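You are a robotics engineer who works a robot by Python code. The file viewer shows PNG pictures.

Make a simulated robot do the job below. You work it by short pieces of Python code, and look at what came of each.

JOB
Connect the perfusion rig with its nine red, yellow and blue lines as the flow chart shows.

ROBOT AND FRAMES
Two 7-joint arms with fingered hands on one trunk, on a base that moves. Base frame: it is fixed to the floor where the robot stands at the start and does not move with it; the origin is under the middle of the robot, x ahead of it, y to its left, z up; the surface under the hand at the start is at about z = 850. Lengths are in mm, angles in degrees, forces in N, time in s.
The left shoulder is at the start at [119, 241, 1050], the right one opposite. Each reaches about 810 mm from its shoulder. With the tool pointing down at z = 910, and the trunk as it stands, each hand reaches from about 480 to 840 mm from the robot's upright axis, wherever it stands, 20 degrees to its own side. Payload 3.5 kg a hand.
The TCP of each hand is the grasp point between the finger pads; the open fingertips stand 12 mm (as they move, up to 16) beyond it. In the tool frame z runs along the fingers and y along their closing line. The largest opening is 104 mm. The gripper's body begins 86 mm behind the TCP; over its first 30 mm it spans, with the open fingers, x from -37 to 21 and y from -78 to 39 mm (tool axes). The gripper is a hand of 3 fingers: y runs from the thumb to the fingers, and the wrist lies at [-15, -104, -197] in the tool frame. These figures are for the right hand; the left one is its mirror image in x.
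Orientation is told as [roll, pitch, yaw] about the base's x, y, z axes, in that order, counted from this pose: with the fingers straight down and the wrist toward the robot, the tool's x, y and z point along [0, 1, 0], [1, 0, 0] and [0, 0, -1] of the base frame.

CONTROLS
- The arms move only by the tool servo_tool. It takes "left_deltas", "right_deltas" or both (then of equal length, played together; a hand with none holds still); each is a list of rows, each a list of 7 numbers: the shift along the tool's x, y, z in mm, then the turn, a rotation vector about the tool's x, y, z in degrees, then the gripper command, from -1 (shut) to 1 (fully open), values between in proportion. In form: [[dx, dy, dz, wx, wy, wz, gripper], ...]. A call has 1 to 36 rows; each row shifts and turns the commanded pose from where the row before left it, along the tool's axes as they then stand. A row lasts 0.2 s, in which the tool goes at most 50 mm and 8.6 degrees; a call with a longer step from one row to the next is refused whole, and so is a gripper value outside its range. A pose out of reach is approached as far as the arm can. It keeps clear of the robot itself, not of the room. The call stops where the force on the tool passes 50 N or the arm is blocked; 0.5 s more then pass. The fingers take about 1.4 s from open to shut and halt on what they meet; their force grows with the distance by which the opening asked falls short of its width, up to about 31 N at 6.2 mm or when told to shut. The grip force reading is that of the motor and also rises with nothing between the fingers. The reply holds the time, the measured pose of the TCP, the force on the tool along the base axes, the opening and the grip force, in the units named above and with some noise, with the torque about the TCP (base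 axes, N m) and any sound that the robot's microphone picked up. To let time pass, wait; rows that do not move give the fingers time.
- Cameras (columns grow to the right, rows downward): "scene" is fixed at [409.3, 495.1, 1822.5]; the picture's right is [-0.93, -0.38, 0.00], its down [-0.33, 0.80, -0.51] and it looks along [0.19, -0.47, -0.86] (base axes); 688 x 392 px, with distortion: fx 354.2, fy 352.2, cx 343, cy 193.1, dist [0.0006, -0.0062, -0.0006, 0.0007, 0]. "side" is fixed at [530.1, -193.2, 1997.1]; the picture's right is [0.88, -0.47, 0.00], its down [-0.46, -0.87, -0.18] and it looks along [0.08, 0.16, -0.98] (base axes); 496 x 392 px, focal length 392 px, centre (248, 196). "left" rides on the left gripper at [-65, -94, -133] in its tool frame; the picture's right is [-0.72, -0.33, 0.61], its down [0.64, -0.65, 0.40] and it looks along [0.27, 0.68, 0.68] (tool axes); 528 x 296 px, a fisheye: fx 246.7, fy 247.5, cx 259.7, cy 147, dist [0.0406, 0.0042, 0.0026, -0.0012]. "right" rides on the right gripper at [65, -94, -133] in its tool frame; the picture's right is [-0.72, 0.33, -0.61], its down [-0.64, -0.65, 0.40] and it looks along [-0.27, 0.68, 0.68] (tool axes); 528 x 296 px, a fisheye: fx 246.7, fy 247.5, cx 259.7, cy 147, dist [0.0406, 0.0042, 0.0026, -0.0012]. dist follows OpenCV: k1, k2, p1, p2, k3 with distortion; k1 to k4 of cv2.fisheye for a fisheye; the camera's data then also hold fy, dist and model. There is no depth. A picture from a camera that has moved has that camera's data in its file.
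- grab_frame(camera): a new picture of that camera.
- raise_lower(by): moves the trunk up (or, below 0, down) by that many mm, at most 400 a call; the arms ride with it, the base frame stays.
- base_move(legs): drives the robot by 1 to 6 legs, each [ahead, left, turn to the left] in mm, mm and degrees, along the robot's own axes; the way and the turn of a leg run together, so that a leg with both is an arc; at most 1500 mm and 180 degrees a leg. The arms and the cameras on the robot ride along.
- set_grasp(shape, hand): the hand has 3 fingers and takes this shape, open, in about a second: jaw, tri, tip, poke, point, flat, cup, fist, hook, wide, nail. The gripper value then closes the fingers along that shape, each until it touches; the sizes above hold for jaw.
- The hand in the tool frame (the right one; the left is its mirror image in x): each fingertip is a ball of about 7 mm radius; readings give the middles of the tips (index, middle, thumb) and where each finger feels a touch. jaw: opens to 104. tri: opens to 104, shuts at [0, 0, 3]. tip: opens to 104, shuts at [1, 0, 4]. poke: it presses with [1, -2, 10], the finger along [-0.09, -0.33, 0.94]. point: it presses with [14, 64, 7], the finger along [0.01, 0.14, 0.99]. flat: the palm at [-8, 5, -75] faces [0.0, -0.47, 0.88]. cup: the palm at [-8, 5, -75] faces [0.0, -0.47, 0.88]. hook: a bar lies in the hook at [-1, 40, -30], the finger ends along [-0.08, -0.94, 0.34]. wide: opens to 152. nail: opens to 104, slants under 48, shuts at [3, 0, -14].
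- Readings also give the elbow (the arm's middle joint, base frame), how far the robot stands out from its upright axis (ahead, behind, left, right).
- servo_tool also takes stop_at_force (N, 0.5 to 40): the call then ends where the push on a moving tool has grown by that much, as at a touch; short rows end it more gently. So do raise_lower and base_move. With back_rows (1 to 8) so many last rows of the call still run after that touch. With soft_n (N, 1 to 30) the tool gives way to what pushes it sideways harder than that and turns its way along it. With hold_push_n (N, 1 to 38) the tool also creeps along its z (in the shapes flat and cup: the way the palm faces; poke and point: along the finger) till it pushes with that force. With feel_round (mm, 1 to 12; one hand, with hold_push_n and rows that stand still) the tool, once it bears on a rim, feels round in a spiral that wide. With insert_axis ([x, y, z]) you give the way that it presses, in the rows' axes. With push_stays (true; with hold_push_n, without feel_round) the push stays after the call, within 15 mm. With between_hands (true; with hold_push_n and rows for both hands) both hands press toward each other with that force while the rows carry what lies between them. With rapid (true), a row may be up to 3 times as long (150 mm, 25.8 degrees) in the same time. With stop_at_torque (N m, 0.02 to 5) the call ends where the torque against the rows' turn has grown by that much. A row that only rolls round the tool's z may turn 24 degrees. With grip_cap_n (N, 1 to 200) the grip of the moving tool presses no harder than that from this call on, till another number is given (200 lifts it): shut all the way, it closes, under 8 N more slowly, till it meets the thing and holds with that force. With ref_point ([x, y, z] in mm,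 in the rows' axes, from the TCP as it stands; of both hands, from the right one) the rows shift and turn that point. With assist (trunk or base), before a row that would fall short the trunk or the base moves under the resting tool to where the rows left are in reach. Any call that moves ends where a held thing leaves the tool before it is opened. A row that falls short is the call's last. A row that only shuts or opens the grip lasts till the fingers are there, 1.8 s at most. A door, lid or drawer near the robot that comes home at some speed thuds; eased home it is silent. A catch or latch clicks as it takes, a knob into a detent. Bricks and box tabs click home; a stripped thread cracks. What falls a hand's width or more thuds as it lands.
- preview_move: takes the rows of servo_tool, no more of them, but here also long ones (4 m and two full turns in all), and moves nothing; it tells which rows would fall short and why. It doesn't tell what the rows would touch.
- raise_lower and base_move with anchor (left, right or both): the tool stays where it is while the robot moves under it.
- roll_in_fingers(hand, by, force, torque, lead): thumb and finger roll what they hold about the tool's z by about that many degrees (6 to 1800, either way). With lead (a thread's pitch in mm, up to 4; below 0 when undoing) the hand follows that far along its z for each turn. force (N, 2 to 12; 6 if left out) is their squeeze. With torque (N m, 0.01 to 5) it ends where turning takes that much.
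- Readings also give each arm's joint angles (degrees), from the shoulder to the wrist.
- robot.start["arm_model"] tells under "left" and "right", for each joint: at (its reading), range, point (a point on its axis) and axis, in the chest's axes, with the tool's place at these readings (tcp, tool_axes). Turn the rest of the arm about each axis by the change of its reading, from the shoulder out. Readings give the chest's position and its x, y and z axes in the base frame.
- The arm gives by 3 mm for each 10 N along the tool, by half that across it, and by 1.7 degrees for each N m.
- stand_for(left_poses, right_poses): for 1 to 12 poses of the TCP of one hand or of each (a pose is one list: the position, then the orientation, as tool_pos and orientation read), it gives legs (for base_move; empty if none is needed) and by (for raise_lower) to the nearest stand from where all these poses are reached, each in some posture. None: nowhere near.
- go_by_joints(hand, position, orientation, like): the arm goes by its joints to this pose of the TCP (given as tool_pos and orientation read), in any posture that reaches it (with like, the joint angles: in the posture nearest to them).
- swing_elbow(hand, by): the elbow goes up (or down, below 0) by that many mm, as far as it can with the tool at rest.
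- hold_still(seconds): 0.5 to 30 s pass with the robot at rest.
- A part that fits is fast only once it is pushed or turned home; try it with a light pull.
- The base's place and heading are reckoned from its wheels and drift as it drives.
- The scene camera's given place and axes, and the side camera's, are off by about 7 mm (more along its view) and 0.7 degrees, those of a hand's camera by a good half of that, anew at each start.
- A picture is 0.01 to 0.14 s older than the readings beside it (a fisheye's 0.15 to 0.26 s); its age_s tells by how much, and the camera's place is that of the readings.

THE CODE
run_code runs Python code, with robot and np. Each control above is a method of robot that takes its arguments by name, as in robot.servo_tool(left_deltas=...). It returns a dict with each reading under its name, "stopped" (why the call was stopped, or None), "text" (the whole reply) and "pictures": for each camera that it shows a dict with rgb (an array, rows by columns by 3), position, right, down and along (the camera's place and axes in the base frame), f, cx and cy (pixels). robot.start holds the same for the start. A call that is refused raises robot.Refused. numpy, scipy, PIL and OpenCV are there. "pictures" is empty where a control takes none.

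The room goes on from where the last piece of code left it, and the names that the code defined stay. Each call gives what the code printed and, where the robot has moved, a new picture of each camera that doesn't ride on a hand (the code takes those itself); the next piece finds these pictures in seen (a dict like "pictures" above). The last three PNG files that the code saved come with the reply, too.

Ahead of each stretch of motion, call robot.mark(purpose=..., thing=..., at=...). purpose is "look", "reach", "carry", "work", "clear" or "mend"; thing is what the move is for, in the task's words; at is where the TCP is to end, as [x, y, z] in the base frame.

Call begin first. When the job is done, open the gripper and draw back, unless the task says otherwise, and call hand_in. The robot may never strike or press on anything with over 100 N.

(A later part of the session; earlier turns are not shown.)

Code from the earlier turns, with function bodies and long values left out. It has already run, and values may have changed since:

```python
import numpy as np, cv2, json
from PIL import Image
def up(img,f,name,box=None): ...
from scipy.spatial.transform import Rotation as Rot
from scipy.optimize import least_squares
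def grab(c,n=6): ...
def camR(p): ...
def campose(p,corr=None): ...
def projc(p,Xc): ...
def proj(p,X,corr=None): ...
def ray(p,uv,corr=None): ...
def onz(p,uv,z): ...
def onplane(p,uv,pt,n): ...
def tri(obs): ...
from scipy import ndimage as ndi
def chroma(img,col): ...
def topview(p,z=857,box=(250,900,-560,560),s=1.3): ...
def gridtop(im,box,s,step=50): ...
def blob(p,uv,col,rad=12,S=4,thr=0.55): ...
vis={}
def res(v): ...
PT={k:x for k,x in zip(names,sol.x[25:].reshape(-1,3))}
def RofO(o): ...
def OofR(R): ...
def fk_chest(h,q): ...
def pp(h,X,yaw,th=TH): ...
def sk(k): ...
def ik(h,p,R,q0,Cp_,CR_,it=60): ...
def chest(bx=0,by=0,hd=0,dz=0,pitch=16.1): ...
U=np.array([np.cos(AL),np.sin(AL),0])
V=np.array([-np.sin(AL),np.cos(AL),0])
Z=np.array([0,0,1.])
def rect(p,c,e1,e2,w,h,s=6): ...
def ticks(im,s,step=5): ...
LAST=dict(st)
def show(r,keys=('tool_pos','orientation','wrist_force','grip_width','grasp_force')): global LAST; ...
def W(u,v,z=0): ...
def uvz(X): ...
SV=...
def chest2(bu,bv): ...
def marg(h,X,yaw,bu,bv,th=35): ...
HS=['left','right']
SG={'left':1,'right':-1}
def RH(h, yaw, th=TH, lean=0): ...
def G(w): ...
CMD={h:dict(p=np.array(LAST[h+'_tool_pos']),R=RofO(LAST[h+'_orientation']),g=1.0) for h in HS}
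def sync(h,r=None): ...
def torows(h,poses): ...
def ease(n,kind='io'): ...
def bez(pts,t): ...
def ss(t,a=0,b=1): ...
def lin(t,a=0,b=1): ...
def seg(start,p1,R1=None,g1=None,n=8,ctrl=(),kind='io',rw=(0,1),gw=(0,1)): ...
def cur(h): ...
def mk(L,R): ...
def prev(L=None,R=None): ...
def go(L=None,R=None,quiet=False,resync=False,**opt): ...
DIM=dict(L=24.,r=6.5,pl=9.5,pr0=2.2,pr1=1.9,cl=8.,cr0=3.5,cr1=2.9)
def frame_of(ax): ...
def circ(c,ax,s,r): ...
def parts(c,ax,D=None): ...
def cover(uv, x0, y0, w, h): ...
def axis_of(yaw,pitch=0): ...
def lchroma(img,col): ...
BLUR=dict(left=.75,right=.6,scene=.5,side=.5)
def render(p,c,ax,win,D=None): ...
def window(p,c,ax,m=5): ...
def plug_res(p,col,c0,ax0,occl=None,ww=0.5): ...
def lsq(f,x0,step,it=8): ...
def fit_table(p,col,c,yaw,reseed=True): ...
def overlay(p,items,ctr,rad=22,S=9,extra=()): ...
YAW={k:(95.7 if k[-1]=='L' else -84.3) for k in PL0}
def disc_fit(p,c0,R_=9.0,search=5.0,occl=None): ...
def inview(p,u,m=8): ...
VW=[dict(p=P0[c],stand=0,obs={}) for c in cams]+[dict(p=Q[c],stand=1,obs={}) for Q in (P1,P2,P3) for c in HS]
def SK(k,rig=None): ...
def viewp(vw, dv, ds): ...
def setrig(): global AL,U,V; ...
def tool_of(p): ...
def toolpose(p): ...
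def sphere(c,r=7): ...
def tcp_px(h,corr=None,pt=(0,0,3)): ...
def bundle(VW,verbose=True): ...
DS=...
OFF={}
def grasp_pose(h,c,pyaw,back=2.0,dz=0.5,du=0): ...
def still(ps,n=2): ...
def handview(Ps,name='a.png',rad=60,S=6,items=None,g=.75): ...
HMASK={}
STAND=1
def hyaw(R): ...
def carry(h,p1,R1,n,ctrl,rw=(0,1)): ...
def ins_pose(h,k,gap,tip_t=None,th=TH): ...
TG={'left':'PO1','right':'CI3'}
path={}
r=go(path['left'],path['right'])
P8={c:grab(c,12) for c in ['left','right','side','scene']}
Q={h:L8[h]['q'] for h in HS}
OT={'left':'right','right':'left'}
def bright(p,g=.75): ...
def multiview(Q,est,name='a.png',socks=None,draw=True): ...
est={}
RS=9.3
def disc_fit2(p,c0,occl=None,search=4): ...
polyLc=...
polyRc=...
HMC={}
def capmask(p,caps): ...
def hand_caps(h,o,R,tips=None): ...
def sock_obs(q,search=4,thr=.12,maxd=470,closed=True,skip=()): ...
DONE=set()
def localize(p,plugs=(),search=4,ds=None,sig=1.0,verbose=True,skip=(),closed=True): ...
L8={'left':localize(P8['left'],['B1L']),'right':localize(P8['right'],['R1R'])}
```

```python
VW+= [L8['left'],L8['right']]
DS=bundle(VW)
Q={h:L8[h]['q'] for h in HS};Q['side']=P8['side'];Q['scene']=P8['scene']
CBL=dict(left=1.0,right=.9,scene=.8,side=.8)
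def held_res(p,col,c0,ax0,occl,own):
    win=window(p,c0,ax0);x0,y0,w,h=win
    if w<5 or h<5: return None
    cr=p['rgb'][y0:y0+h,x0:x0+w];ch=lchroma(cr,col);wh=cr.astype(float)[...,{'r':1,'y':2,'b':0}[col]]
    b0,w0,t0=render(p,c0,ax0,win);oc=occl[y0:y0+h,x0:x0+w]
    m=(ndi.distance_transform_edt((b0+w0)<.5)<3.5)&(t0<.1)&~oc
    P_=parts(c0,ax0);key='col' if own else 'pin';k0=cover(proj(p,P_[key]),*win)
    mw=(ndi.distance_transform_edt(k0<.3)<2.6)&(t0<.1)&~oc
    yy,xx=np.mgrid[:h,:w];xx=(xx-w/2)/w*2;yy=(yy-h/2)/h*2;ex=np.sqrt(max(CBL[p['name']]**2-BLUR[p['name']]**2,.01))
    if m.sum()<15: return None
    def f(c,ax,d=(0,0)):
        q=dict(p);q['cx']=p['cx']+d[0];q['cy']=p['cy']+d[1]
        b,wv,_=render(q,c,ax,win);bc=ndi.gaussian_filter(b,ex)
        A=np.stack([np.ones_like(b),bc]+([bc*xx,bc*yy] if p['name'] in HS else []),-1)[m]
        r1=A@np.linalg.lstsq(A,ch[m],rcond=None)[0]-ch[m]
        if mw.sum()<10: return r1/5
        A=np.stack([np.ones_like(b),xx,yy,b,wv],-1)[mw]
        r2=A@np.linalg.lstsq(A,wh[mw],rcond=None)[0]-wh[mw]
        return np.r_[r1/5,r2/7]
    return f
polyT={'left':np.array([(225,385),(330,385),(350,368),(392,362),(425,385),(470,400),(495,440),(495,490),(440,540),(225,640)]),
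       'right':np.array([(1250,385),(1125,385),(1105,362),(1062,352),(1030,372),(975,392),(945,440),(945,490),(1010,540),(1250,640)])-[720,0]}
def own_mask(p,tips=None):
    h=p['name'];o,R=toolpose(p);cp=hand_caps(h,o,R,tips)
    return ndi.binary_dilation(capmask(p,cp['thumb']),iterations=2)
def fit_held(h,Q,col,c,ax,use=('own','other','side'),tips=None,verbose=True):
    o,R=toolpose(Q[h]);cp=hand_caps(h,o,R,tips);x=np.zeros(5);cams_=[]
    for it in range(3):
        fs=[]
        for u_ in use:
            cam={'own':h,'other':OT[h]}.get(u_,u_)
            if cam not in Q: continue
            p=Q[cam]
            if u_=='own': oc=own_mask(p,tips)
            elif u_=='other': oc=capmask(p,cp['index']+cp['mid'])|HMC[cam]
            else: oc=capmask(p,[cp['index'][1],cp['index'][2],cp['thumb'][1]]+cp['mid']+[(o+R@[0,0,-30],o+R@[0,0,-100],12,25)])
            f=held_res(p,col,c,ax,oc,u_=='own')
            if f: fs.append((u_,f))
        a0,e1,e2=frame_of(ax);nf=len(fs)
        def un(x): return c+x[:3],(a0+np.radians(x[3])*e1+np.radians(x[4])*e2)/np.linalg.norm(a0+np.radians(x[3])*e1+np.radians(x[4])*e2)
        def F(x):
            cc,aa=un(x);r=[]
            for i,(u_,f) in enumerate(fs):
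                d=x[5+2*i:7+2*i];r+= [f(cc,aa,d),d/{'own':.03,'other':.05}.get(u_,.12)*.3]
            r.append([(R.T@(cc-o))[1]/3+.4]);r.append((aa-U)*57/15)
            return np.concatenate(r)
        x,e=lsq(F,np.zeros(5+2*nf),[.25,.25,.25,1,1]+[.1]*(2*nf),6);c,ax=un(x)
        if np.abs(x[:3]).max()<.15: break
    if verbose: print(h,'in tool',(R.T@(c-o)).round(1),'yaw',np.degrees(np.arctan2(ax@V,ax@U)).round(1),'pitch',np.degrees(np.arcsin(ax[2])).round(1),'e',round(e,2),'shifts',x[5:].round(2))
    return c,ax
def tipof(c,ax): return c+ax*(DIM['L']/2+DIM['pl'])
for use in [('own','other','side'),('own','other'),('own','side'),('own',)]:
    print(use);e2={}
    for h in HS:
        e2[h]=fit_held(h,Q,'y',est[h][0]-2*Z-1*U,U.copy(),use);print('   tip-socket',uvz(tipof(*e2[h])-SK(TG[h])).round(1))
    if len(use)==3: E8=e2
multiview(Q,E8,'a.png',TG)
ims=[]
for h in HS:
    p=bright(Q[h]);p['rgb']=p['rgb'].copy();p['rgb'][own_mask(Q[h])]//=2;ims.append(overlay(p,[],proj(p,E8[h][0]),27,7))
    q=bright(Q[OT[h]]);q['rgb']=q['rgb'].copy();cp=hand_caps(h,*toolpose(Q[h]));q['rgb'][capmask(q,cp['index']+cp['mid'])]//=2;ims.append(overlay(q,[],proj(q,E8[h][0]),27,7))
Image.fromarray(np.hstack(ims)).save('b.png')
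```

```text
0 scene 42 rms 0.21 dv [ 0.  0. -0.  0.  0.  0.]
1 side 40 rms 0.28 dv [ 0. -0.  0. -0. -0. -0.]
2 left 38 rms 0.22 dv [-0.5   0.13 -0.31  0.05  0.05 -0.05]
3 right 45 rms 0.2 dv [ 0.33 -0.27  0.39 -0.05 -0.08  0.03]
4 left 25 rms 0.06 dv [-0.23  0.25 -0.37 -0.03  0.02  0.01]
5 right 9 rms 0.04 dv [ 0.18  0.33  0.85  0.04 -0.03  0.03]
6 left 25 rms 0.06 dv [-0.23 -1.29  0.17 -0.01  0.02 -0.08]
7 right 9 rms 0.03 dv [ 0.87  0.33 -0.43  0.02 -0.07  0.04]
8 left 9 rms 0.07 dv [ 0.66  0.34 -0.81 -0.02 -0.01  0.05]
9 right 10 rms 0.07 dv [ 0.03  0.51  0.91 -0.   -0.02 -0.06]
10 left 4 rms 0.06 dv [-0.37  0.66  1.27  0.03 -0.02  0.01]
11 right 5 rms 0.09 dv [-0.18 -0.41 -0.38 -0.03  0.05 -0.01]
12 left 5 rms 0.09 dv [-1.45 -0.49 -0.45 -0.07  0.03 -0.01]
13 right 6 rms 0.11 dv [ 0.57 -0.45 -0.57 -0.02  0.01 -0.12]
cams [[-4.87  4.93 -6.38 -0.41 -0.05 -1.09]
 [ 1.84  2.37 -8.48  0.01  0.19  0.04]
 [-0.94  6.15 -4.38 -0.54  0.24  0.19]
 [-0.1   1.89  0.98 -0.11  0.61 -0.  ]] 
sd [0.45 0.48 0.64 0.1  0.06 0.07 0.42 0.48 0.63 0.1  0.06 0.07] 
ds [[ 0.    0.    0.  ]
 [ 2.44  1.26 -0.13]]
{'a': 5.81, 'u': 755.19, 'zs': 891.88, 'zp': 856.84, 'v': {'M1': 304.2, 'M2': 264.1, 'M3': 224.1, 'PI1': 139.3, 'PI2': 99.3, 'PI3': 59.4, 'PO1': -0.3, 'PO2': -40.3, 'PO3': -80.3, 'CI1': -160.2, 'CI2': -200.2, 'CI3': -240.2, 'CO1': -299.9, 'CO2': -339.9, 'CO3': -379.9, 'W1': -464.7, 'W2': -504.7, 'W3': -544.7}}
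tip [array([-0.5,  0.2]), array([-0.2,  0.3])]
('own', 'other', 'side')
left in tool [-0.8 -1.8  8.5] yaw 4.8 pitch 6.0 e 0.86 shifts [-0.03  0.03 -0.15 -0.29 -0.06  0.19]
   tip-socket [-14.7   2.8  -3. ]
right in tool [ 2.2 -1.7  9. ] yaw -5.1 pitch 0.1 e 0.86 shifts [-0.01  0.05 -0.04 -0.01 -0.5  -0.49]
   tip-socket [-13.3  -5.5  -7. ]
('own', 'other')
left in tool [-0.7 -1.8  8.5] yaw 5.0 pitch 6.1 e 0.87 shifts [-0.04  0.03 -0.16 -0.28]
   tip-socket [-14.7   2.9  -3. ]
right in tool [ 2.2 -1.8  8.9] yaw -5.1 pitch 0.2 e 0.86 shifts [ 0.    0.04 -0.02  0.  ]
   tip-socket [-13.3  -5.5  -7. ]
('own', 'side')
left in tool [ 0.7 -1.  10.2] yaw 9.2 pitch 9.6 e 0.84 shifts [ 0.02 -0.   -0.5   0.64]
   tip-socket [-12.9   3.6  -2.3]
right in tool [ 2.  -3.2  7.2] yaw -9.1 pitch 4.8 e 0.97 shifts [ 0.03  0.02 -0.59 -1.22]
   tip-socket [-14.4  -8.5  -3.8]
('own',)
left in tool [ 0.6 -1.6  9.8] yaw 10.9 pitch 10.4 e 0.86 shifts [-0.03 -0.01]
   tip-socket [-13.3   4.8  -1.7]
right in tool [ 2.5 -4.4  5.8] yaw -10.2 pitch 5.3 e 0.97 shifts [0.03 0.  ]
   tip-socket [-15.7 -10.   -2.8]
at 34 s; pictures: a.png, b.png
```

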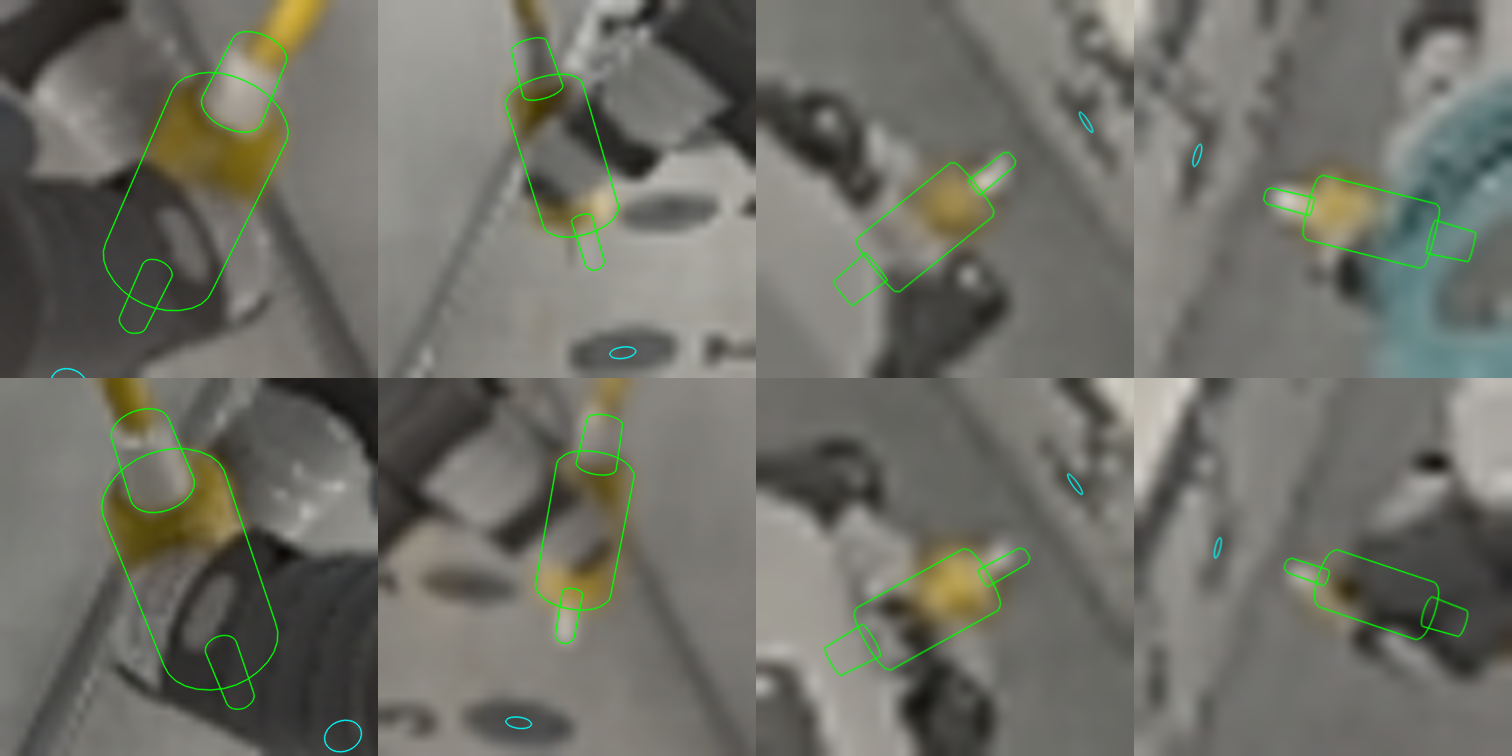

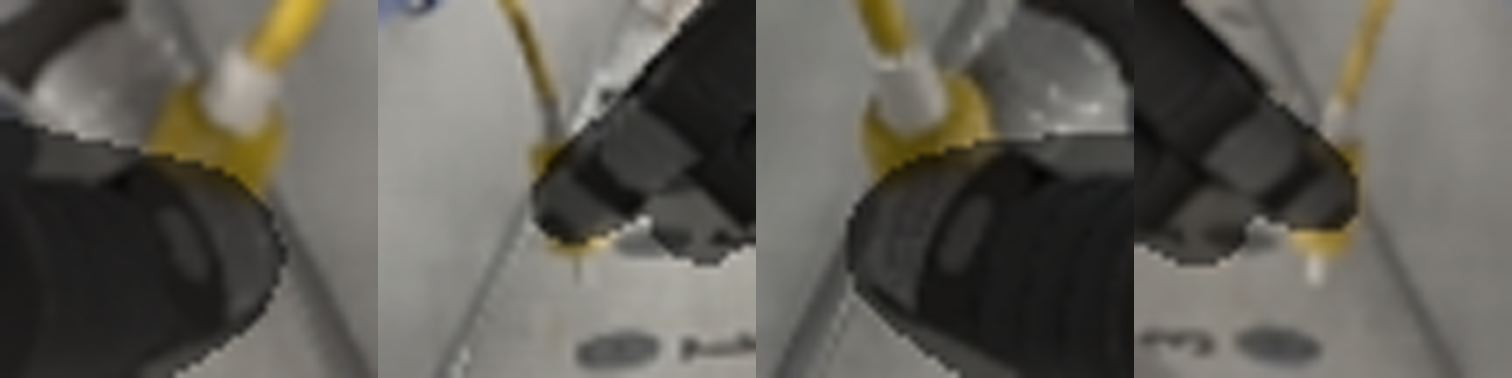

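```python
def st_coords(p,c,ax):
    H,W_=p['rgb'].shape[:2];u0=proj(p,c);d=proj(p,c+ax*5)-proj(p,c-ax*5);k=np.linalg.norm(d)/10;d/=np.linalg.norm(d);n=np.array([-d[1],d[0]])
    yy,xx=np.mgrid[:H,:W_];return (xx-u0[0])*d[0]+(yy-u0[1])*d[1],(xx-u0[0])*n[0]+(yy-u0[1])*n[1],k
def own_mask2(p,col,c,ax):
    s,t,k=st_coords(p,c,ax);hw=DIM['r']*p['f']/np.linalg.norm(c-p['position'])
    ch=lchroma(p['rgb'],col);near=(np.abs(t)<hw)&(s>-12*k-3)&(s<14*k+6)
    ratio=ch/(p['rgb'].astype(float).mean(2)+15);thr=.55*np.percentile(ratio[near&(s<-3*k)],85)
    vis_=near&(ratio>thr);tb=np.arange(-int(hw*.8),int(hw*.8)+1);se=[]
    for b in tb:
        m=vis_&(np.abs(t-b)<.8);se.append(s[m].max() if m.any() else -20)
    se=ndi.median_filter(np.array(se),3,mode='nearest')
    return s>np.interp(t,tb,se)-2.2
def fit_held(h,Q,col,c,ax,use=('own','other','side'),tips=None,verbose=True,wside=1.):
    o,R=toolpose(Q[h]);cp=hand_caps(h,o,R,tips);x=np.zeros(5)
    for it in range(3):
        fs=[]
        for u_ in use:
            cam={'own':h,'other':OT[h]}.get(u_,u_)
            if cam not in Q: continue
            p=Q[cam]
            if u_=='own': oc=own_mask2(p,col,c,ax)
            elif u_=='other': oc=capmask(p,cp['index']+cp['mid'][:1])|HMC[cam]
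            else:
                s,t,k=st_coords(p,c,ax);oc=s<k*(4 if u_=='side' else 6)
            f=held_res(p,col,c,ax,oc,u_=='own')
            if f: fs.append((u_,f))
        a0,e1,e2=frame_of(ax);nf=len(fs)
        def un(x): return c+x[:3],(a0+np.radians(x[3])*e1+np.radians(x[4])*e2)/np.linalg.norm(a0+np.radians(x[3])*e1+np.radians(x[4])*e2)
        def F(x):
            cc,aa=un(x);r=[]
            for i,(u_,f) in enumerate(fs):
                d=x[5+2*i:7+2*i];r+= [f(cc,aa,d)*(1 if u_ in('own','other') else wside),d/{'own':.03,'other':.04}.get(u_,.06)*.3]
            r.append([(R.T@(cc-o))[1]/3+.4]);r.append((aa-U)*57/15)
            return np.concatenate(r)
        x,e=lsq(F,np.zeros(5+2*nf),[.25,.25,.25,1,1]+[.1]*(2*nf),6);c,ax=un(x)
        if np.abs(x[:3]).max()<.15: break
    if verbose: print(h,'in tool',(R.T@(c-o)).round(1),'yaw',np.degrees(np.arctan2(ax@V,ax@U)).round(1),'pitch',np.degrees(np.arcsin(ax[2])).round(1),'e',round(e,2),'shifts',x[5:].round(2))
    return c,ax
for use,ws in [(('own','other','side'),1.5),(('own','other'),1),(('own','side'),2),(('other','side'),2),(('own',),1)]:
    print(use);e2={}
    for h in HS:
        e2[h]=fit_held(h,Q,'y',*E8[h],use,wside=ws);print('   tip-socket',uvz(tipof(*e2[h])-SK(TG[h])).round(1))
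    if len(use)==3: E8b=e2
multiview(Q,E8b,'a.png',TG)
ims=[]
for h in HS:
    p=bright(Q[h]);p['rgb']=p['rgb'].copy();p['rgb'][own_mask2(Q[h],'y',*E8b[h])]//=2;ims.append(overlay(p,[E8b[h]],proj(p,E8[h][0]),22,14))
Image.fromarray(np.hstack(ims)).save('b.png')
```

```text
('own', 'other', 'side')
left in tool [-0.9 -1.7  8.5] yaw 3.9 pitch 5.3 e 0.88 shifts [-0.02  0.03 -0.03 -0.2  -0.06  0.03]
   tip-socket [-14.8   2.4  -3.3]
right in tool [ 2.2 -1.5  8.8] yaw -3.5 pitch 0.4 e 0.9 shifts [-0.02  0.03 -0.03 -0.06 -0.26 -0.22]
   tip-socket [-13.3  -4.6  -6.8]
('own', 'other')
left in tool [-0.8 -1.9  8.4] yaw 4.8 pitch 5.8 e 0.87 shifts [-0.02  0.02 -0.11 -0.23]
   tip-socket [-14.7   2.9  -3.1]
right in tool [ 2.2 -1.7  8.9] yaw -4.8 pitch 0.5 e 0.87 shifts [0.03 0.05 0.02 0.01]
   tip-socket [-13.3  -5.4  -6.8]
('own', 'side')
left in tool [-0.1 -1.2  9.4] yaw 6.2 pitch 7.6 e 0.97 shifts [-0.01  0.   -0.35  0.24]
   tip-socket [-13.7   2.7  -2.8]
right in tool [ 1.7 -1.9  8.3] yaw -5.5 pitch 4.0 e 1.11 shifts [ 0.    0.02 -0.41 -0.41]
   tip-socket [-13.3  -5.7  -4.8]
('other', 'side')
left in tool [-1.3 -1.7  8.4] yaw 3.7 pitch -1.2 e 0.91 shifts [-0.    0.04 -0.12 -0.08]
   tip-socket [-15.    2.3  -5.9]
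right in tool [ 2.1 -1.4  8.4] yaw -0.7 pitch -0.7 e 0.83 shifts [-0.01  0.01 -0.15 -0.06]
   tip-socket [-13.4  -3.5  -6.8]
('own',)
left in tool [ 0.4 -2.   9.3] yaw 11.2 pitch 10.2 e 0.86 shifts [-0.04 -0.  ]
   tip-socket [-13.8   5.3  -1.5]
right in tool [ 2.7 -4.8  5.1] yaw -10.0 pitch 5.9 e 0.97 shifts [0.02 0.04]
   tip-socket [-16.2 -10.3  -2. ]
at 34 s; pictures: a.png, b.png
```

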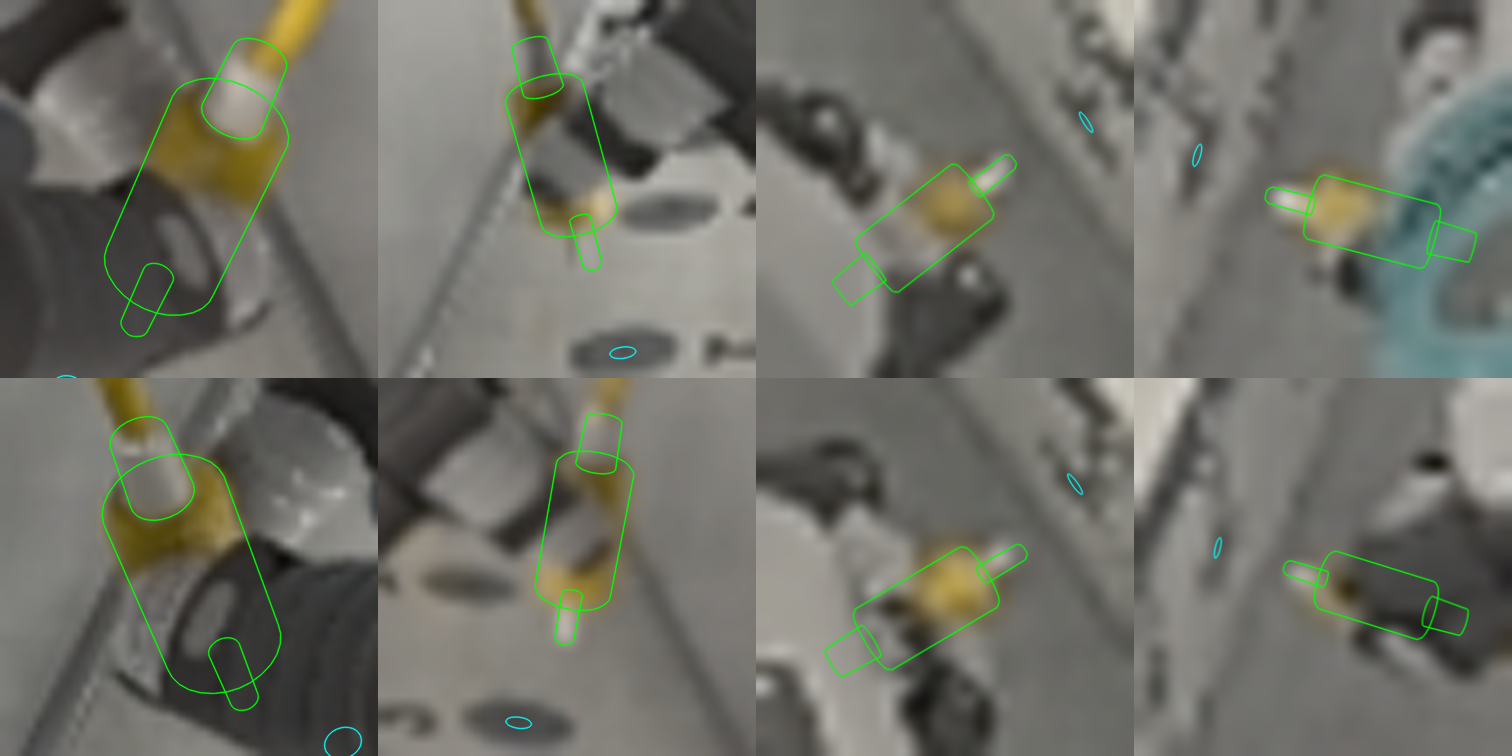

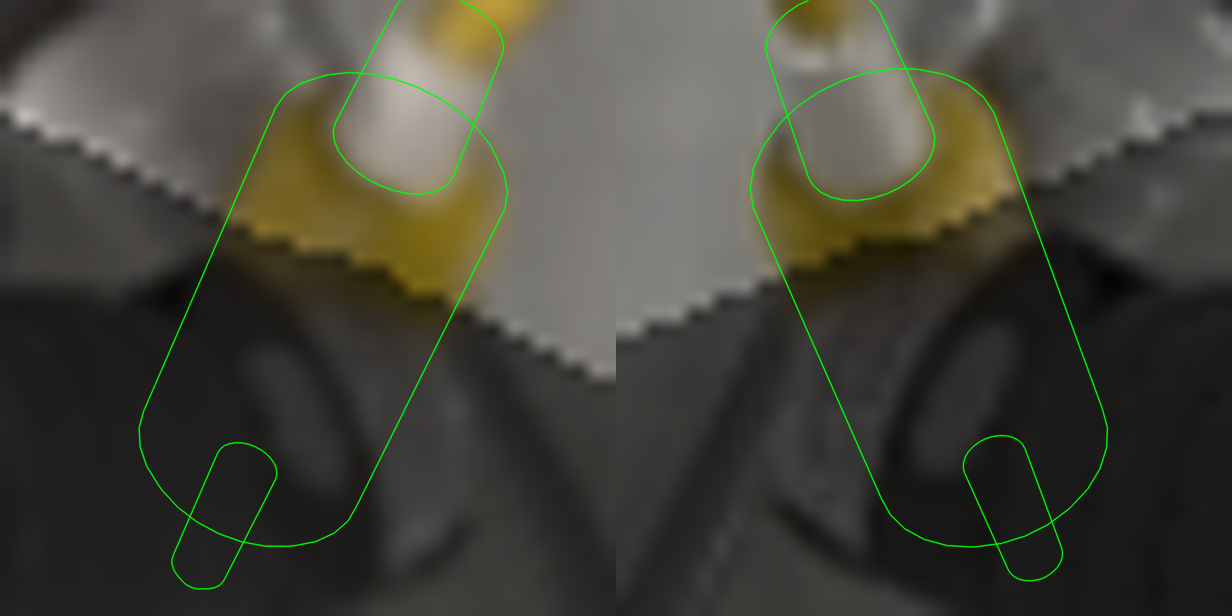

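```python
def held_res(p,col,c0,ax0,occl,own):
    win=window(p,c0,ax0);x0,y0,w,h=win
    if w<5 or h<5: return None
    cr=p['rgb'][y0:y0+h,x0:x0+w];ch=lchroma(cr,col);wh=cr.astype(float)[...,{'r':1,'y':2,'b':0}[col]]
    b0,w0,t0=render(p,c0,ax0,win);oc=occl[y0:y0+h,x0:x0+w];hL=DIM['L']/2;sb=BLUR[p['name']];sc=CBL[p['name']]
    def tube(q,c,ax,l=6,r=2.05): return cover(proj(q,np.vstack([circ(c,ax,-hL-DIM['cl'],2.05),circ(c,ax,-hL-DIM['cl']-l,r)])),*win)
    far=cover(proj(p,np.vstack([circ(c0,ax0,-hL-DIM['cl']-5,4),circ(c0,ax0,-hL-DIM['cl']-30,10)])),*win)>.05
    far&=~(cover(proj(p,circ(c0,ax0,-hL-DIM['cl'],3.2)),*win)>.3)
    m=(ndi.distance_transform_edt((b0+w0)<.5)<3.5)&~far&~oc
    P_=parts(c0,ax0);k0=cover(proj(p,P_['pin']),*win)
    mw=(ndi.distance_transform_edt(k0<.3)<2.2)&~oc
    s_,t_,k_=[a[y0:y0+h,x0:x0+w] if np.ndim(a) else a for a in st_coords(p,c0,ax0)];hw=DIM['r']*p['f']/np.linalg.norm(c0-p['position']);t_=np.clip(t_/hw,-1,1)
    yy,xx=np.mgrid[:h,:w];xx=(xx-w/2)/w*2;yy=(yy-h/2)/h*2
    if m.sum()<15: return None
    gf=ndi.gaussian_filter
    def f(c,ax,d=(0,0)):
        q=dict(p);q['cx']=p['cx']+d[0];q['cy']=p['cy']+d[1];P_=parts(c,ax)
        B=cover(proj(q,P_['body']),*win);C=cover(proj(q,P_['col']),*win);Pn=cover(proj(q,P_['pin']),*win);T=tube(q,c,ax)
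        if p['name'] in HS:
            Fr=np.minimum(cover(proj(q,circ(c,ax,-hL,DIM['r']-.3)),*win),B);vis_=(1-C)*(1-T);S_=(B-Fr)*vis_;Fr=Fr*vis_
            cols=[np.ones_like(B),gf(S_,sc),gf(S_*t_,sc),gf(Fr,sc),gf(T,sc)]+([gf(S_*t_**2,sc),gf(Fr*t_,sc),gf(C*(1-T),sc)] if own else [])
        else: cols=[np.ones_like(B),gf(B*(1-Pn*(1-B)),sc)]
        A=np.stack(cols,-1)[m];r1=A@np.linalg.lstsq(A,ch[m],rcond=None)[0]-ch[m]
        if own or mw.sum()<8: return r1/4
        pv=Pn*(1-B);tt=st_t(q,c,ax)
        A=np.stack([np.ones_like(B),xx,yy,gf(B,sb),gf(pv,sb)]+([gf(pv*tt,sb)] if p['name'] in HS else []),-1)[mw]
        r2=A@np.linalg.lstsq(A,wh[mw],rcond=None)[0]-wh[mw]
        return np.r_[r1/4,r2/6]
    gy,gx=np.mgrid[y0:y0+h,x0:x0+w]
    def st_t(q,c,ax):
        u0=proj(q,c+ax*16);d=proj(q,c+ax*20)-u0;d/=np.linalg.norm(d);return np.clip(((gx-u0[0])*-d[1]+(gy-u0[1])*d[0])/(1.7*p['f']/np.linalg.norm(c-p['position'])),-1,1)
    return f
# test on the table views, front half masked
for h,k in (('left','Y1L'),('right','Y1R')):
  for vw in (VW[10+HS.index(h)],):
    p=vw['q'];c=PT[k];ax=axis_of(YAW[k]);s,t,kk=st_coords(p,c,ax);f=held_res(p,'y',c,ax,s>-2.5,True);a0,e1,e2=frame_of(ax);o=p['position'];d=(c-o)/np.linalg.norm(c-o);_,b1,b2=frame_of(d)
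    rear=c-ax*DIM['L']/2
    def un(x):
        a=a0+np.radians(x[2])*e1+np.radians(x[3])*e2;a/=np.linalg.norm(a);return rear+x[0]*b1+x[1]*b2+a*DIM['L']/2,a
    x,e=lsq(lambda x:f(*un(x)),np.zeros(4),[.25,.25,1,1]);print(h,x.round(2),round(e,2))
for use,ws in [(('own','other','side'),1.5),(('own','other'),1),(('own','side'),2),(('other','side'),2),(('own',),1)]:
    print(use);e2={}
    for h in HS:
        e2[h]=fit_held(h,Q,'y',*E8b[h],use,wside=ws);print('   tip-socket',uvz(tipof(*e2[h])-SK(TG[h])).round(1))
    if len(use)==3: E8c=e2
multiview(Q,E8c,'a.png',TG)
```

```text
left [ -0.26   0.06 -10.25  -9.8 ] 0.62
right [-1.000e-02 -6.000e-02  1.184e+01 -9.440e+00] 0.99
('own', 'other', 'side')
left in tool [-0.5 -1.4  8.4] yaw 1.6 pitch 8.3 e 0.99 shifts [-0.15 -0.01 -0.19 -0.36 -0.25 -0.09]
   tip-socket [-14.6   1.2  -2. ]
right in tool [ 2.4 -1.5  9.2] yaw -5.6 pitch -0.5 e 0.87 shifts [-0.02  0.03 -0.31  0.05 -0.25 -0.39]
   tip-socket [-13.3  -5.5  -7.6]
('own', 'other')
left in tool [-0.4 -1.2  8.6] yaw 1.6 pitch 8.4 e 0.95 shifts [-0.14  0.   -0.16 -0.51]
   tip-socket [-14.4   1.   -2.1]
right in tool [ 2.4 -1.8  9.1] yaw -6.5 pitch -0.2 e 0.8 shifts [-0.03  0.02 -0.27  0.11]
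   tip-socket [-13.4  -6.   -7.3]
('own', 'side')
left in tool [ 1.  -0.1 10.5] yaw 4.9 pitch 11.6 e 0.98 shifts [-0.03  0.05 -0.94  0.08]
   tip-socket [-12.4   1.1  -1.7]
right in tool [ 1.5 -1.  10.2] yaw -8.2 pitch 2.0 e 1.03 shifts [ 0.02  0.06 -0.53 -0.13]
   tip-socket [-12.2  -5.9  -7. ]
('other', 'side')
left in tool [-1.4 -1.6  8.3] yaw 2.4 pitch 1.0 e 0.94 shifts [ 0.01  0.02 -0.07 -0.2 ]
   tip-socket [-15.2   1.8  -5. ]
right in tool [ 2.1 -1.5  8.8] yaw -0.5 pitch -1.0 e 0.9 shifts [-0.01  0.01 -0.17 -0.07]
   tip-socket [-13.2  -3.6  -7.2]
('own',)
left in tool [ 2.4  2.4 14.2] yaw 5.8 pitch 12.2 e 0.79 shifts [-0.02 -0.02]
   tip-socket [-9.3 -1.2 -3.6]
right in tool [ 2.6 -4.   6.5] yaw -10.6 pitch 3.6 e 0.66 shifts [-0.    0.03]
   tip-socket [-15.3  -9.8  -4. ]
at 34 s; pictures: a.png
```

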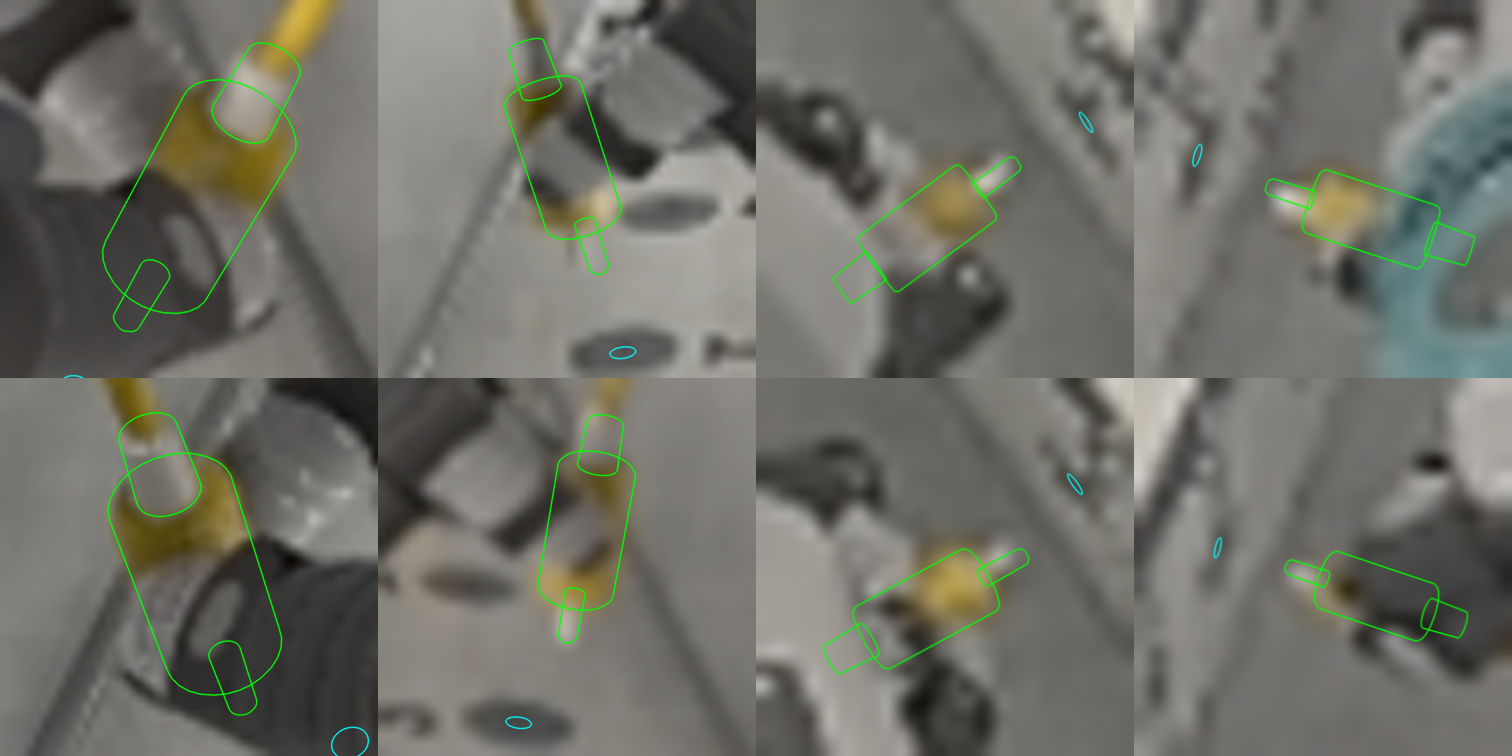

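```python
tests=[(VW[10],'Y1L'),(VW[11],'Y1R'),(VW[8],'Y1L'),(VW[9],'Y1R'),(VW[8],'R1L'),(VW[8],'R2L'),(VW[9],'R2R'),(VW[9],'R1R'),(VW[8],'B1L')]
TC=[]
for vw,k in tests:
    c,yaw,e=fit_table(vw['q'],k[0].lower(),PT[k],YAW[k],False);TC.append((vw['q'],k[0].lower(),c,axis_of(YAW[k])))
dk=['cl','cr0','cr1','r','L']
for it in range(2):
    fs=[held_res(p,col,c,ax,np.zeros((296,528),bool),True) for p,col,c,ax in TC]
    def F(x):
        DIM.update(zip(dk,map(float,x[:5])));CBL['left']=x[5];CBL['right']=x[6]
        return np.concatenate([f(c,ax) for f,(p,col,c,ax) in zip(fs,TC)])
    x,e=lsq(lambda x:F(np.r_[x,CBL['left'],CBL['right']]),[DIM[k] for k in dk],.15,6);DIM.update(zip(dk,map(float,x)));print(x.round(2),e)
    for h in HS:
        out=[]
        for sc in (.7,.85,1.,1.15,1.3):
            CBL[h]=sc;out.append(np.sqrt(np.mean(np.concatenate([held_res(p,col,c,ax,np.zeros((296,528),bool),True)(c,ax) for p,col,c,ax in TC if p['name']==h])**2)))
        CBL[h]=(.7,.85,1.,1.15,1.3)[int(np.argmin(out))];print(h,np.round(out,2))
for p,col,c,ax in TC:
    s,t,kk=st_coords(p,c,ax);f=held_res(p,col,c,ax,s>-2.5,True);a0,e1,e2=frame_of(ax);o=p['position'];d=(c-o)/np.linalg.norm(c-o);_,b1,b2=frame_of(d)
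    rear=c-ax*DIM['L']/2
    def un(x):
        a=a0+np.radians(x[2])*e1+np.radians(x[3])*e2;a/=np.linalg.norm(a);return rear+x[0]*b1+x[1]*b2+a*DIM['L']/2,a
    x,e=lsq(lambda x:f(*un(x)),np.zeros(4),[.25,.25,1,1]);print(p['name'],col,x.round(2),round(e,2))
for use,ws in [(('own','other','side'),1.5),(('own','other'),1),(('own','side'),2),(('other','side'),2),(('own',),1)]:
    print(use);e2={}
    for h in HS:
        e2[h]=fit_held(h,Q,'y',*E8b[h],use,wside=ws);print('   tip-socket',uvz(tipof(*e2[h])-SK(TG[h])).round(1))
    if len(use)==3: E8c=e2
multiview(Q,E8c,'a.png',TG)
```

```text
[ 8.9   2.57  8.25  6.27 23.67] 1.045712465731618
left [1.24 1.1  1.   0.94 0.92]
right [1.32 1.16 1.06 1.01 1.02]
[ 8.96  2.77  8.92  6.21 23.87] 0.9495876730099982
left [1.26 1.11 1.01 0.94 0.92]
right [1.31 1.15 1.04 0.99 0.99]
left y [-0.2   0.03 -1.61 -2.5 ] 0.62
right y [ 0.03 -0.24  3.42 -2.18] 0.92
left y [-0.43 -0.2  -1.95 -5.88] 0.6
right y [ 0.25 -0.4   4.49 -4.67] 0.69
left r [-0.39 -0.28 -0.98 -6.64] 0.75
left r [-0.2  -0.53  0.46 -7.06] 0.6
right r [ 0.04 -0.53  2.64 -5.89] 0.8
right r [-0.03 -0.12  1.81 -1.92] 0.61
left b [0.08 0.14 4.69 4.48] 0.82
('own', 'other', 'side')
left in tool [-1.2 -1.1  8.4] yaw -2.6 pitch 3.7 e 0.88 shifts [-0.06  0.05  0.04 -0.19 -0.4  -0.58]
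   tip-socket [-14.9  -0.6  -4.1]
right in tool [ 2.4 -1.2  9.1] yaw -3.9 pitch -1.0 e 0.81 shifts [-0.03 -0.04 -0.26  0.04 -0.16 -0.21]
   tip-socket [-13.3  -4.5  -7.7]
('own', 'other')
left in tool [-1.3 -0.9  8.5] yaw -3.3 pitch 3.4 e 0.82 shifts [-0.05  0.07  0.12 -0.21]
   tip-socket [-15.   -1.1  -4.3]
right in tool [ 2.4 -1.4  9.1] yaw -4.2 pitch -0.9 e 0.79 shifts [-0.01 -0.04 -0.23  0.07]
   tip-socket [-13.3  -4.8  -7.6]
('own', 'side')
left in tool [-0.3 -0.8  9.2] yaw -0.6 pitch 5.7 e 1.0 shifts [-0.03 -0.04 -0.7  -0.33]
   tip-socket [-13.8  -0.1  -3.5]
right in tool [ 2.6 -0.4  9.8] yaw -2.3 pitch -2.3 e 0.94 shifts [0.01 0.06 0.03 0.17]
   tip-socket [-13.   -3.1  -8.9]
('other', 'side')
left in tool [-1.3 -1.9  8.4] yaw 2.6 pitch 1.2 e 0.87 shifts [-0.03 -0.02 -0.05 -0.1 ]
   tip-socket [-15.    2.1  -5. ]
right in tool [ 2.2 -0.9  8.6] yaw -1.2 pitch -0.6 e 0.85 shifts [-0.01  0.01 -0.03  0.03]
   tip-socket [-13.3  -3.2  -7.1]
('own',)
left in tool [ 0.6  2.8 13.6] yaw -3.0 pitch 3.6 e 0.83 shifts [0.02 0.01]
   tip-socket [-10.5  -4.7  -7.3]
right in tool [ 1.   0.4 11.9] yaw -6.1 pitch 0.7 e 0.88 shifts [-0.06  0.05]
   tip-socket [-10.6  -3.7  -8.5]
at 34 s; pictures: a.png
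```

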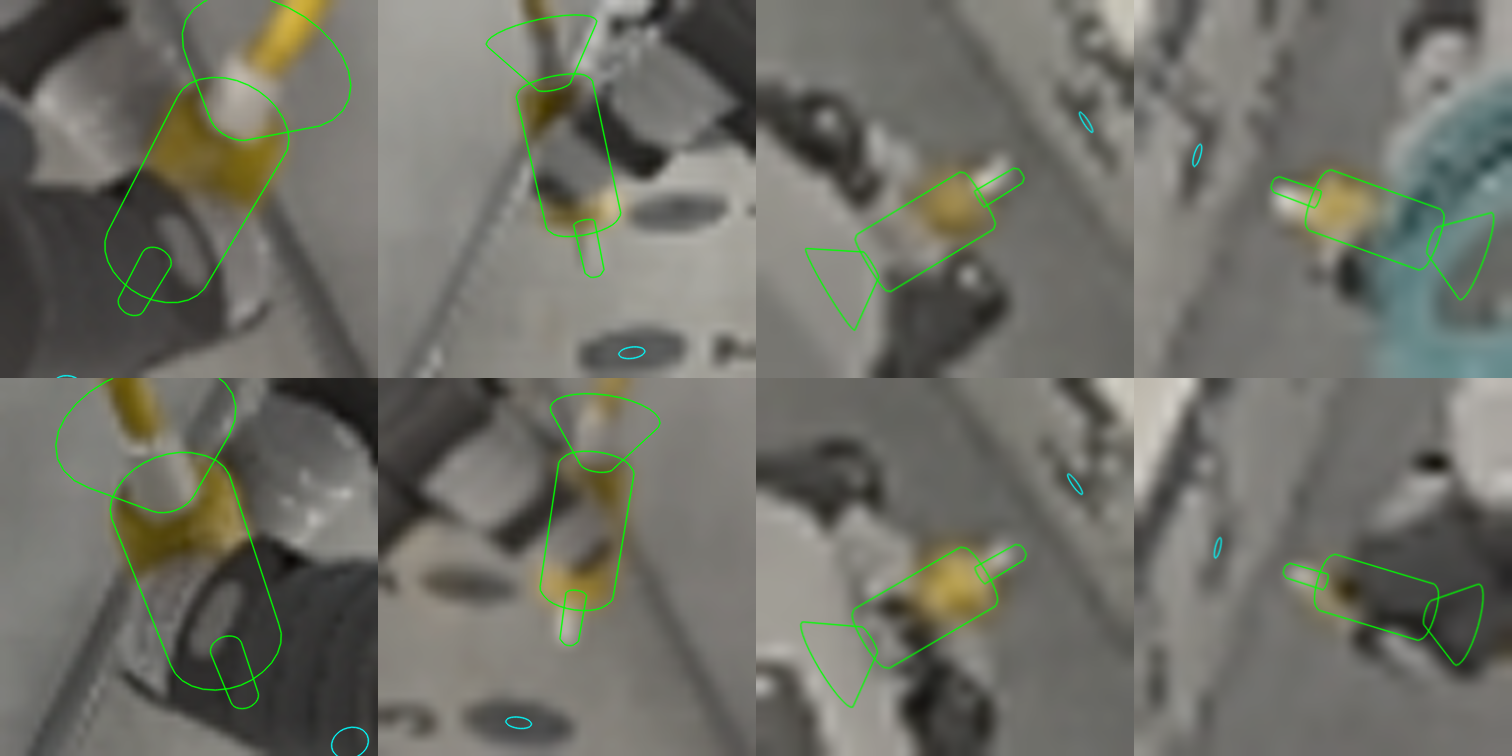

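```python
DIM.update(L=23.8,r=6.35,cl=7.,cr0=3.3,cr1=2.9);CBL.update(left=1.2,right=1.15,side=1.0,scene=1.0)
def fit_held(h,Q,col,c,ax,use=('own','other','side'),tips=None,verbose=True,wside=1.5):
    o,R=toolpose(Q[h]);cp=hand_caps(h,o,R,tips);hL=DIM['L']/2
    for it in range(3):
        fs=[]
        for u_ in use:
            cam={'own':h,'other':OT[h]}.get(u_,u_)
            if cam not in Q: continue
            p=Q[cam]
            if u_=='own': oc=own_mask2(p,col,c,ax)
            elif u_=='other': oc=capmask(p,cp['index']+cp['mid'][:1])|HMC[cam]
            else:
                s,t,k=st_coords(p,c,ax);oc=s<k*(4 if u_=='side' else 6)
            f=held_res(p,col,c,ax,oc,u_=='own')
            if f: fs.append((u_,f))
        a0,e1,e2=frame_of(ax);nf=len(fs)
        def axx(a,b): v=a0+np.radians(a)*e1+np.radians(b)*e2;return v/np.linalg.norm(v)
        def F(x):
            cc,aa=c+x[:3],axx(x[3],x[4]);r=[]
            for i,(u_,f) in enumerate(fs):
                d=x[5+2*i:7+2*i]
                if u_=='own':
                    a2=axx(x[3]+d[0]*10,x[4]+d[1]*10);r+=[f(cc-aa*hL+a2*hL,a2)*.6,d*10/8]
                else: r+= [f(cc,aa,d)*(1 if u_=='other' else wside),d/{'other':.04}.get(u_,.06)*.3]
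            r.append([(R.T@(cc-o))[1]/2+.7]);r.append((aa-U)*57/10)
            return np.concatenate(r)
        x,e=lsq(F,np.zeros(5+2*nf),[.25,.25,.25,1,1]+[.1]*(2*nf),6);c,ax=c+x[:3],axx(x[3],x[4])
        if np.abs(x[:3]).max()<.15: break
    if verbose: print(h,'in tool',(R.T@(c-o)).round(1),'yaw',np.degrees(np.arctan2(ax@V,ax@U)).round(1),'pitch',np.degrees(np.arcsin(ax[2])).round(1),'e',round(e,2),'shifts',x[5:].round(2))
    return c,ax
for use in [('own','other','side'),('own','other'),('own','other','side','scene')]:
    print(use);e2={}
    for h in HS:
        e2[h]=fit_held(h,Q,'y',*E8b[h],use);print('   tip-socket',uvz(tipof(*e2[h])-SK(TG[h])).round(1))
    if len(use)==3: E8c=e2
multiview(Q,E8c,'a.png',TG)
```

```text
('own', 'other', 'side')
left in tool [-1.4 -2.3  8.7] yaw 3.0 pitch 1.0 e 0.63 shifts [-0.56 -1.32  0.12  0.02  0.01  0.03]
   tip-socket [-14.9   2.7  -5.4]
right in tool [ 2.5 -1.1  8.7] yaw -0.6 pitch -0.9 e 0.63 shifts [ 1.1  -0.55 -0.16  0.09  0.   -0.  ]
   tip-socket [-13.6  -3.1  -7.4]
('own', 'other')
left in tool [-1.4 -2.7  9. ] yaw 5.7 pitch 0.7 e 0.54 shifts [-0.29 -1.38  0.17  0.03]
   tip-socket [-14.8   4.1  -5.8]
right in tool [ 2.5 -0.9  8.6] yaw 0.0 pitch -0.6 e 0.55 shifts [ 1.16 -0.52 -0.15  0.08]
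   tip-socket [-13.6  -2.8  -7.2]
('own', 'other', 'side', 'scene')
left in tool [-1.5 -2.5  9. ] yaw 4.5 pitch 0.1 e 0.79 shifts [-0.41 -1.44  0.27  0.02  0.07  0.17  0.16 -0.61]
   tip-socket [-14.9   3.4  -6.1]
right in tool [ 2.5 -1.2  8.7] yaw -1.3 pitch -1.1 e 0.8 shifts [ 1.01 -0.55 -0.19  0.1  -0.03 -0.09  0.2   0.17]
   tip-socket [-13.6  -3.5  -7.5]
at 34 s; pictures: a.png
```

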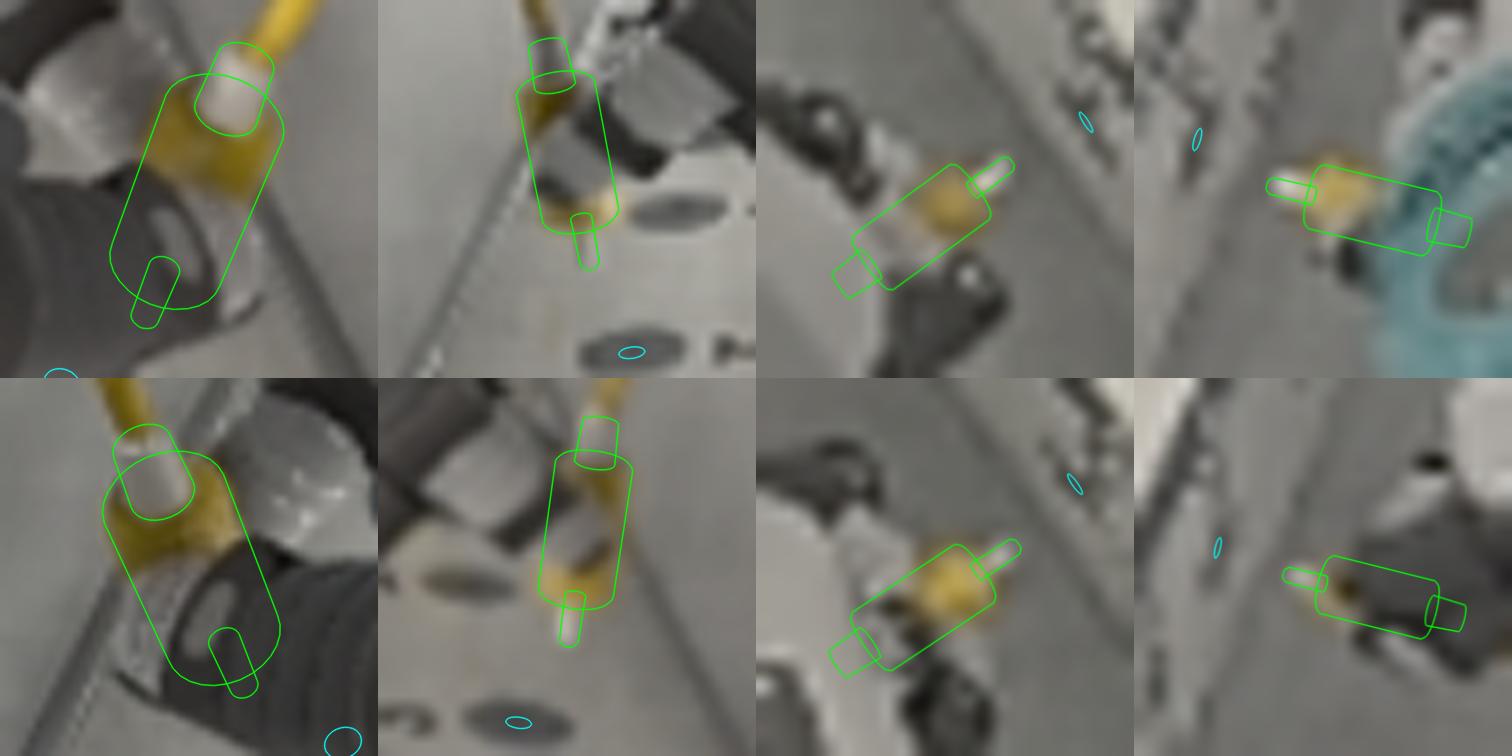

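```python
def align_to(h,Qh,c,ax,k,gap,frac=1.0):
    # commanded pose that puts the pin tip 'gap' before socket k, the plug along U
    o,R=toolpose(Qh);w=np.cross(ax,U);dR=Rot.from_rotvec(w/np.linalg.norm(w)*np.arcsin(np.linalg.norm(w))*frac).as_matrix()
    tip=tipof(c,ax);o1=SK(k)-U*gap-dR@(tip-o)
    return CMD[h]['p']+(o1-o),dR@CMD[h]['R']
path={}
for h in HS:
    p1,R1=align_to(h,Q[h],*E8c[h],TG[h],2.5);p0=CMD[h]['p'];d=p1-p0;print(h,uvz(d).round(1))
    path[h]=still(seg(cur(h),p1,R1,n=4,ctrl=[p1-U*6]),2)
robot.mark(purpose='carry',thing='first yellow line',at=path['right'][-1][0].tolist())
r=go(path['left'],path['right']);show(r,('fingertips','touch'))
def survey(hands=HS,col='y',prev_=None,n=8,name='a.png',use=('own','other','side')):
    Pn={c:grab(c,n) for c in ['left','right','side','scene']}
    Ln={h:localize(Pn[h],[],search=4,skip=()) for h in HS};Qn={h:Ln[h]['q'] for h in HS};Qn['side']=Pn['side'];Qn['scene']=Pn['scene'];E={}
    for h in HS: OFF[h]=toolpose(Qn[h])[0]-CMD[h]['p']
    for h in hands:
        o,R=toolpose(Qn[h]);ct,at=INH[h];E[h]=fit_held(h,Qn,col,o+R@ct,R@at,use);INH[h]=(R.T@(E[h][0]-o),R.T@E[h][1])
        print('   tip-socket',TG[h],uvz(tipof(*E[h])-SK(TG[h])).round(1),'off',OFF[h].round(1))
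    multiview(Qn,E,name,TG);return Qn,E,Ln
INH={}
for h in HS:
    o,R=toolpose(Q[h]);INH[h]=(R.T@(E8c[h][0]-o),R.T@E8c[h][1])
Q,E,Ln=survey();multiview(Q,E,'b.png',None,False)
```

```text
left [12.4 -1.4  5.9]
right [10.9  2.9  7. ]
t 34.9 stopped: None
  left [[722.6, 73.0, 899.9], [33.9, -0.1, -87.3], [-0.5, 0.8, -0.2], 6.9, 8.9]
  right [[747.7, -162.7, 901.0], [-35.9, -0.3, 96.3], [-0.6, -0.1, 0.5], 8.7, 20.0]
  extra {'left_mean force': [0.11, -0.32, -0.42], 'left_touch': [[-2.3, 4.1, 4.8], None, [-1.8, -6.8, 5.0]], 'right_mean force': [-0.16, -0.19, 0.09], 'right_touch': [[3.9, 3.0, 4.0], None, [3.3, -7.5, 3.8]], "left joints allow a turn about the tool's z of": [0.0, -120.0], "right joints allow a turn about the tool's z of": [40.0, -230.0]}
t 34.9 stopped: None
  left [[[-1.7, 8.8, 3.8], [9.0, -1.3, -59.2], [-0.3, -11.4, 1.9]], [[-2.3, 4.1, 4.8], None, [-1.8, -6.8, 5.0]]]
  right [[[3.0, 7.1, 3.2], [-9.2, -2.9, -59.2], [3.4, -10.9, 2.1]], [[3.9, 3.0, 4.0], None, [3.3, -7.5, 3.8]]]
  extra {'left_mean force': [0.11, -0.32, -0.42], 'left_touch': [[-2.3, 4.1, 4.8], None, [-1.8, -6.8, 5.0]], 'right_mean force': [-0.16, -0.19, 0.09], 'right_touch': [[3.9, 3.0, 4.0], None, [3.3, -7.5, 3.8]], "left joints allow a turn about the tool's z of": [0.0, -120.0], "right joints allow a turn about the tool's z of": [40.0, -230.0]}
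left dv [-1.91 -0.87  0.84 -0.08 -0.01 -0.08] {'PI3': [0.02, -0.0, 0.15], 'CI1': [-0.19, 0.01, 0.25], 'CI2': [0.01, -0.03, 0.12]}
right dv [ 0.02  0.13 -0.15 -0.01  0.   -0.01] {'PO2': [-0.09, 0.02, 0.15], 'PO3': [0.06, -0.01, 0.13], 'CO1': [-0.01, -0.0, 0.19]}
left in tool [-1.2 -1.7  8.1] yaw -3.8 pitch 2.1 e 0.98 shifts [-1.39 -1.35 -0.11 -0.02 -0.15 -0.2 ]
   tip-socket PO1 [-2.2 -1.6  1.2] off [ 2.4 -1.7 -0.6]
right in tool [ 2.7 -1.8  9.1] yaw -4.0 pitch -1.0 e 0.89 shifts [ 0.75 -0.86 -0.64  0.17 -0.5  -0.25]
   tip-socket CI3 [-1.9 -1.8  0.2] off [ 1.7 -2.3 -0. ]
at 35 s; pictures: scene, side, a.png, b.png
```

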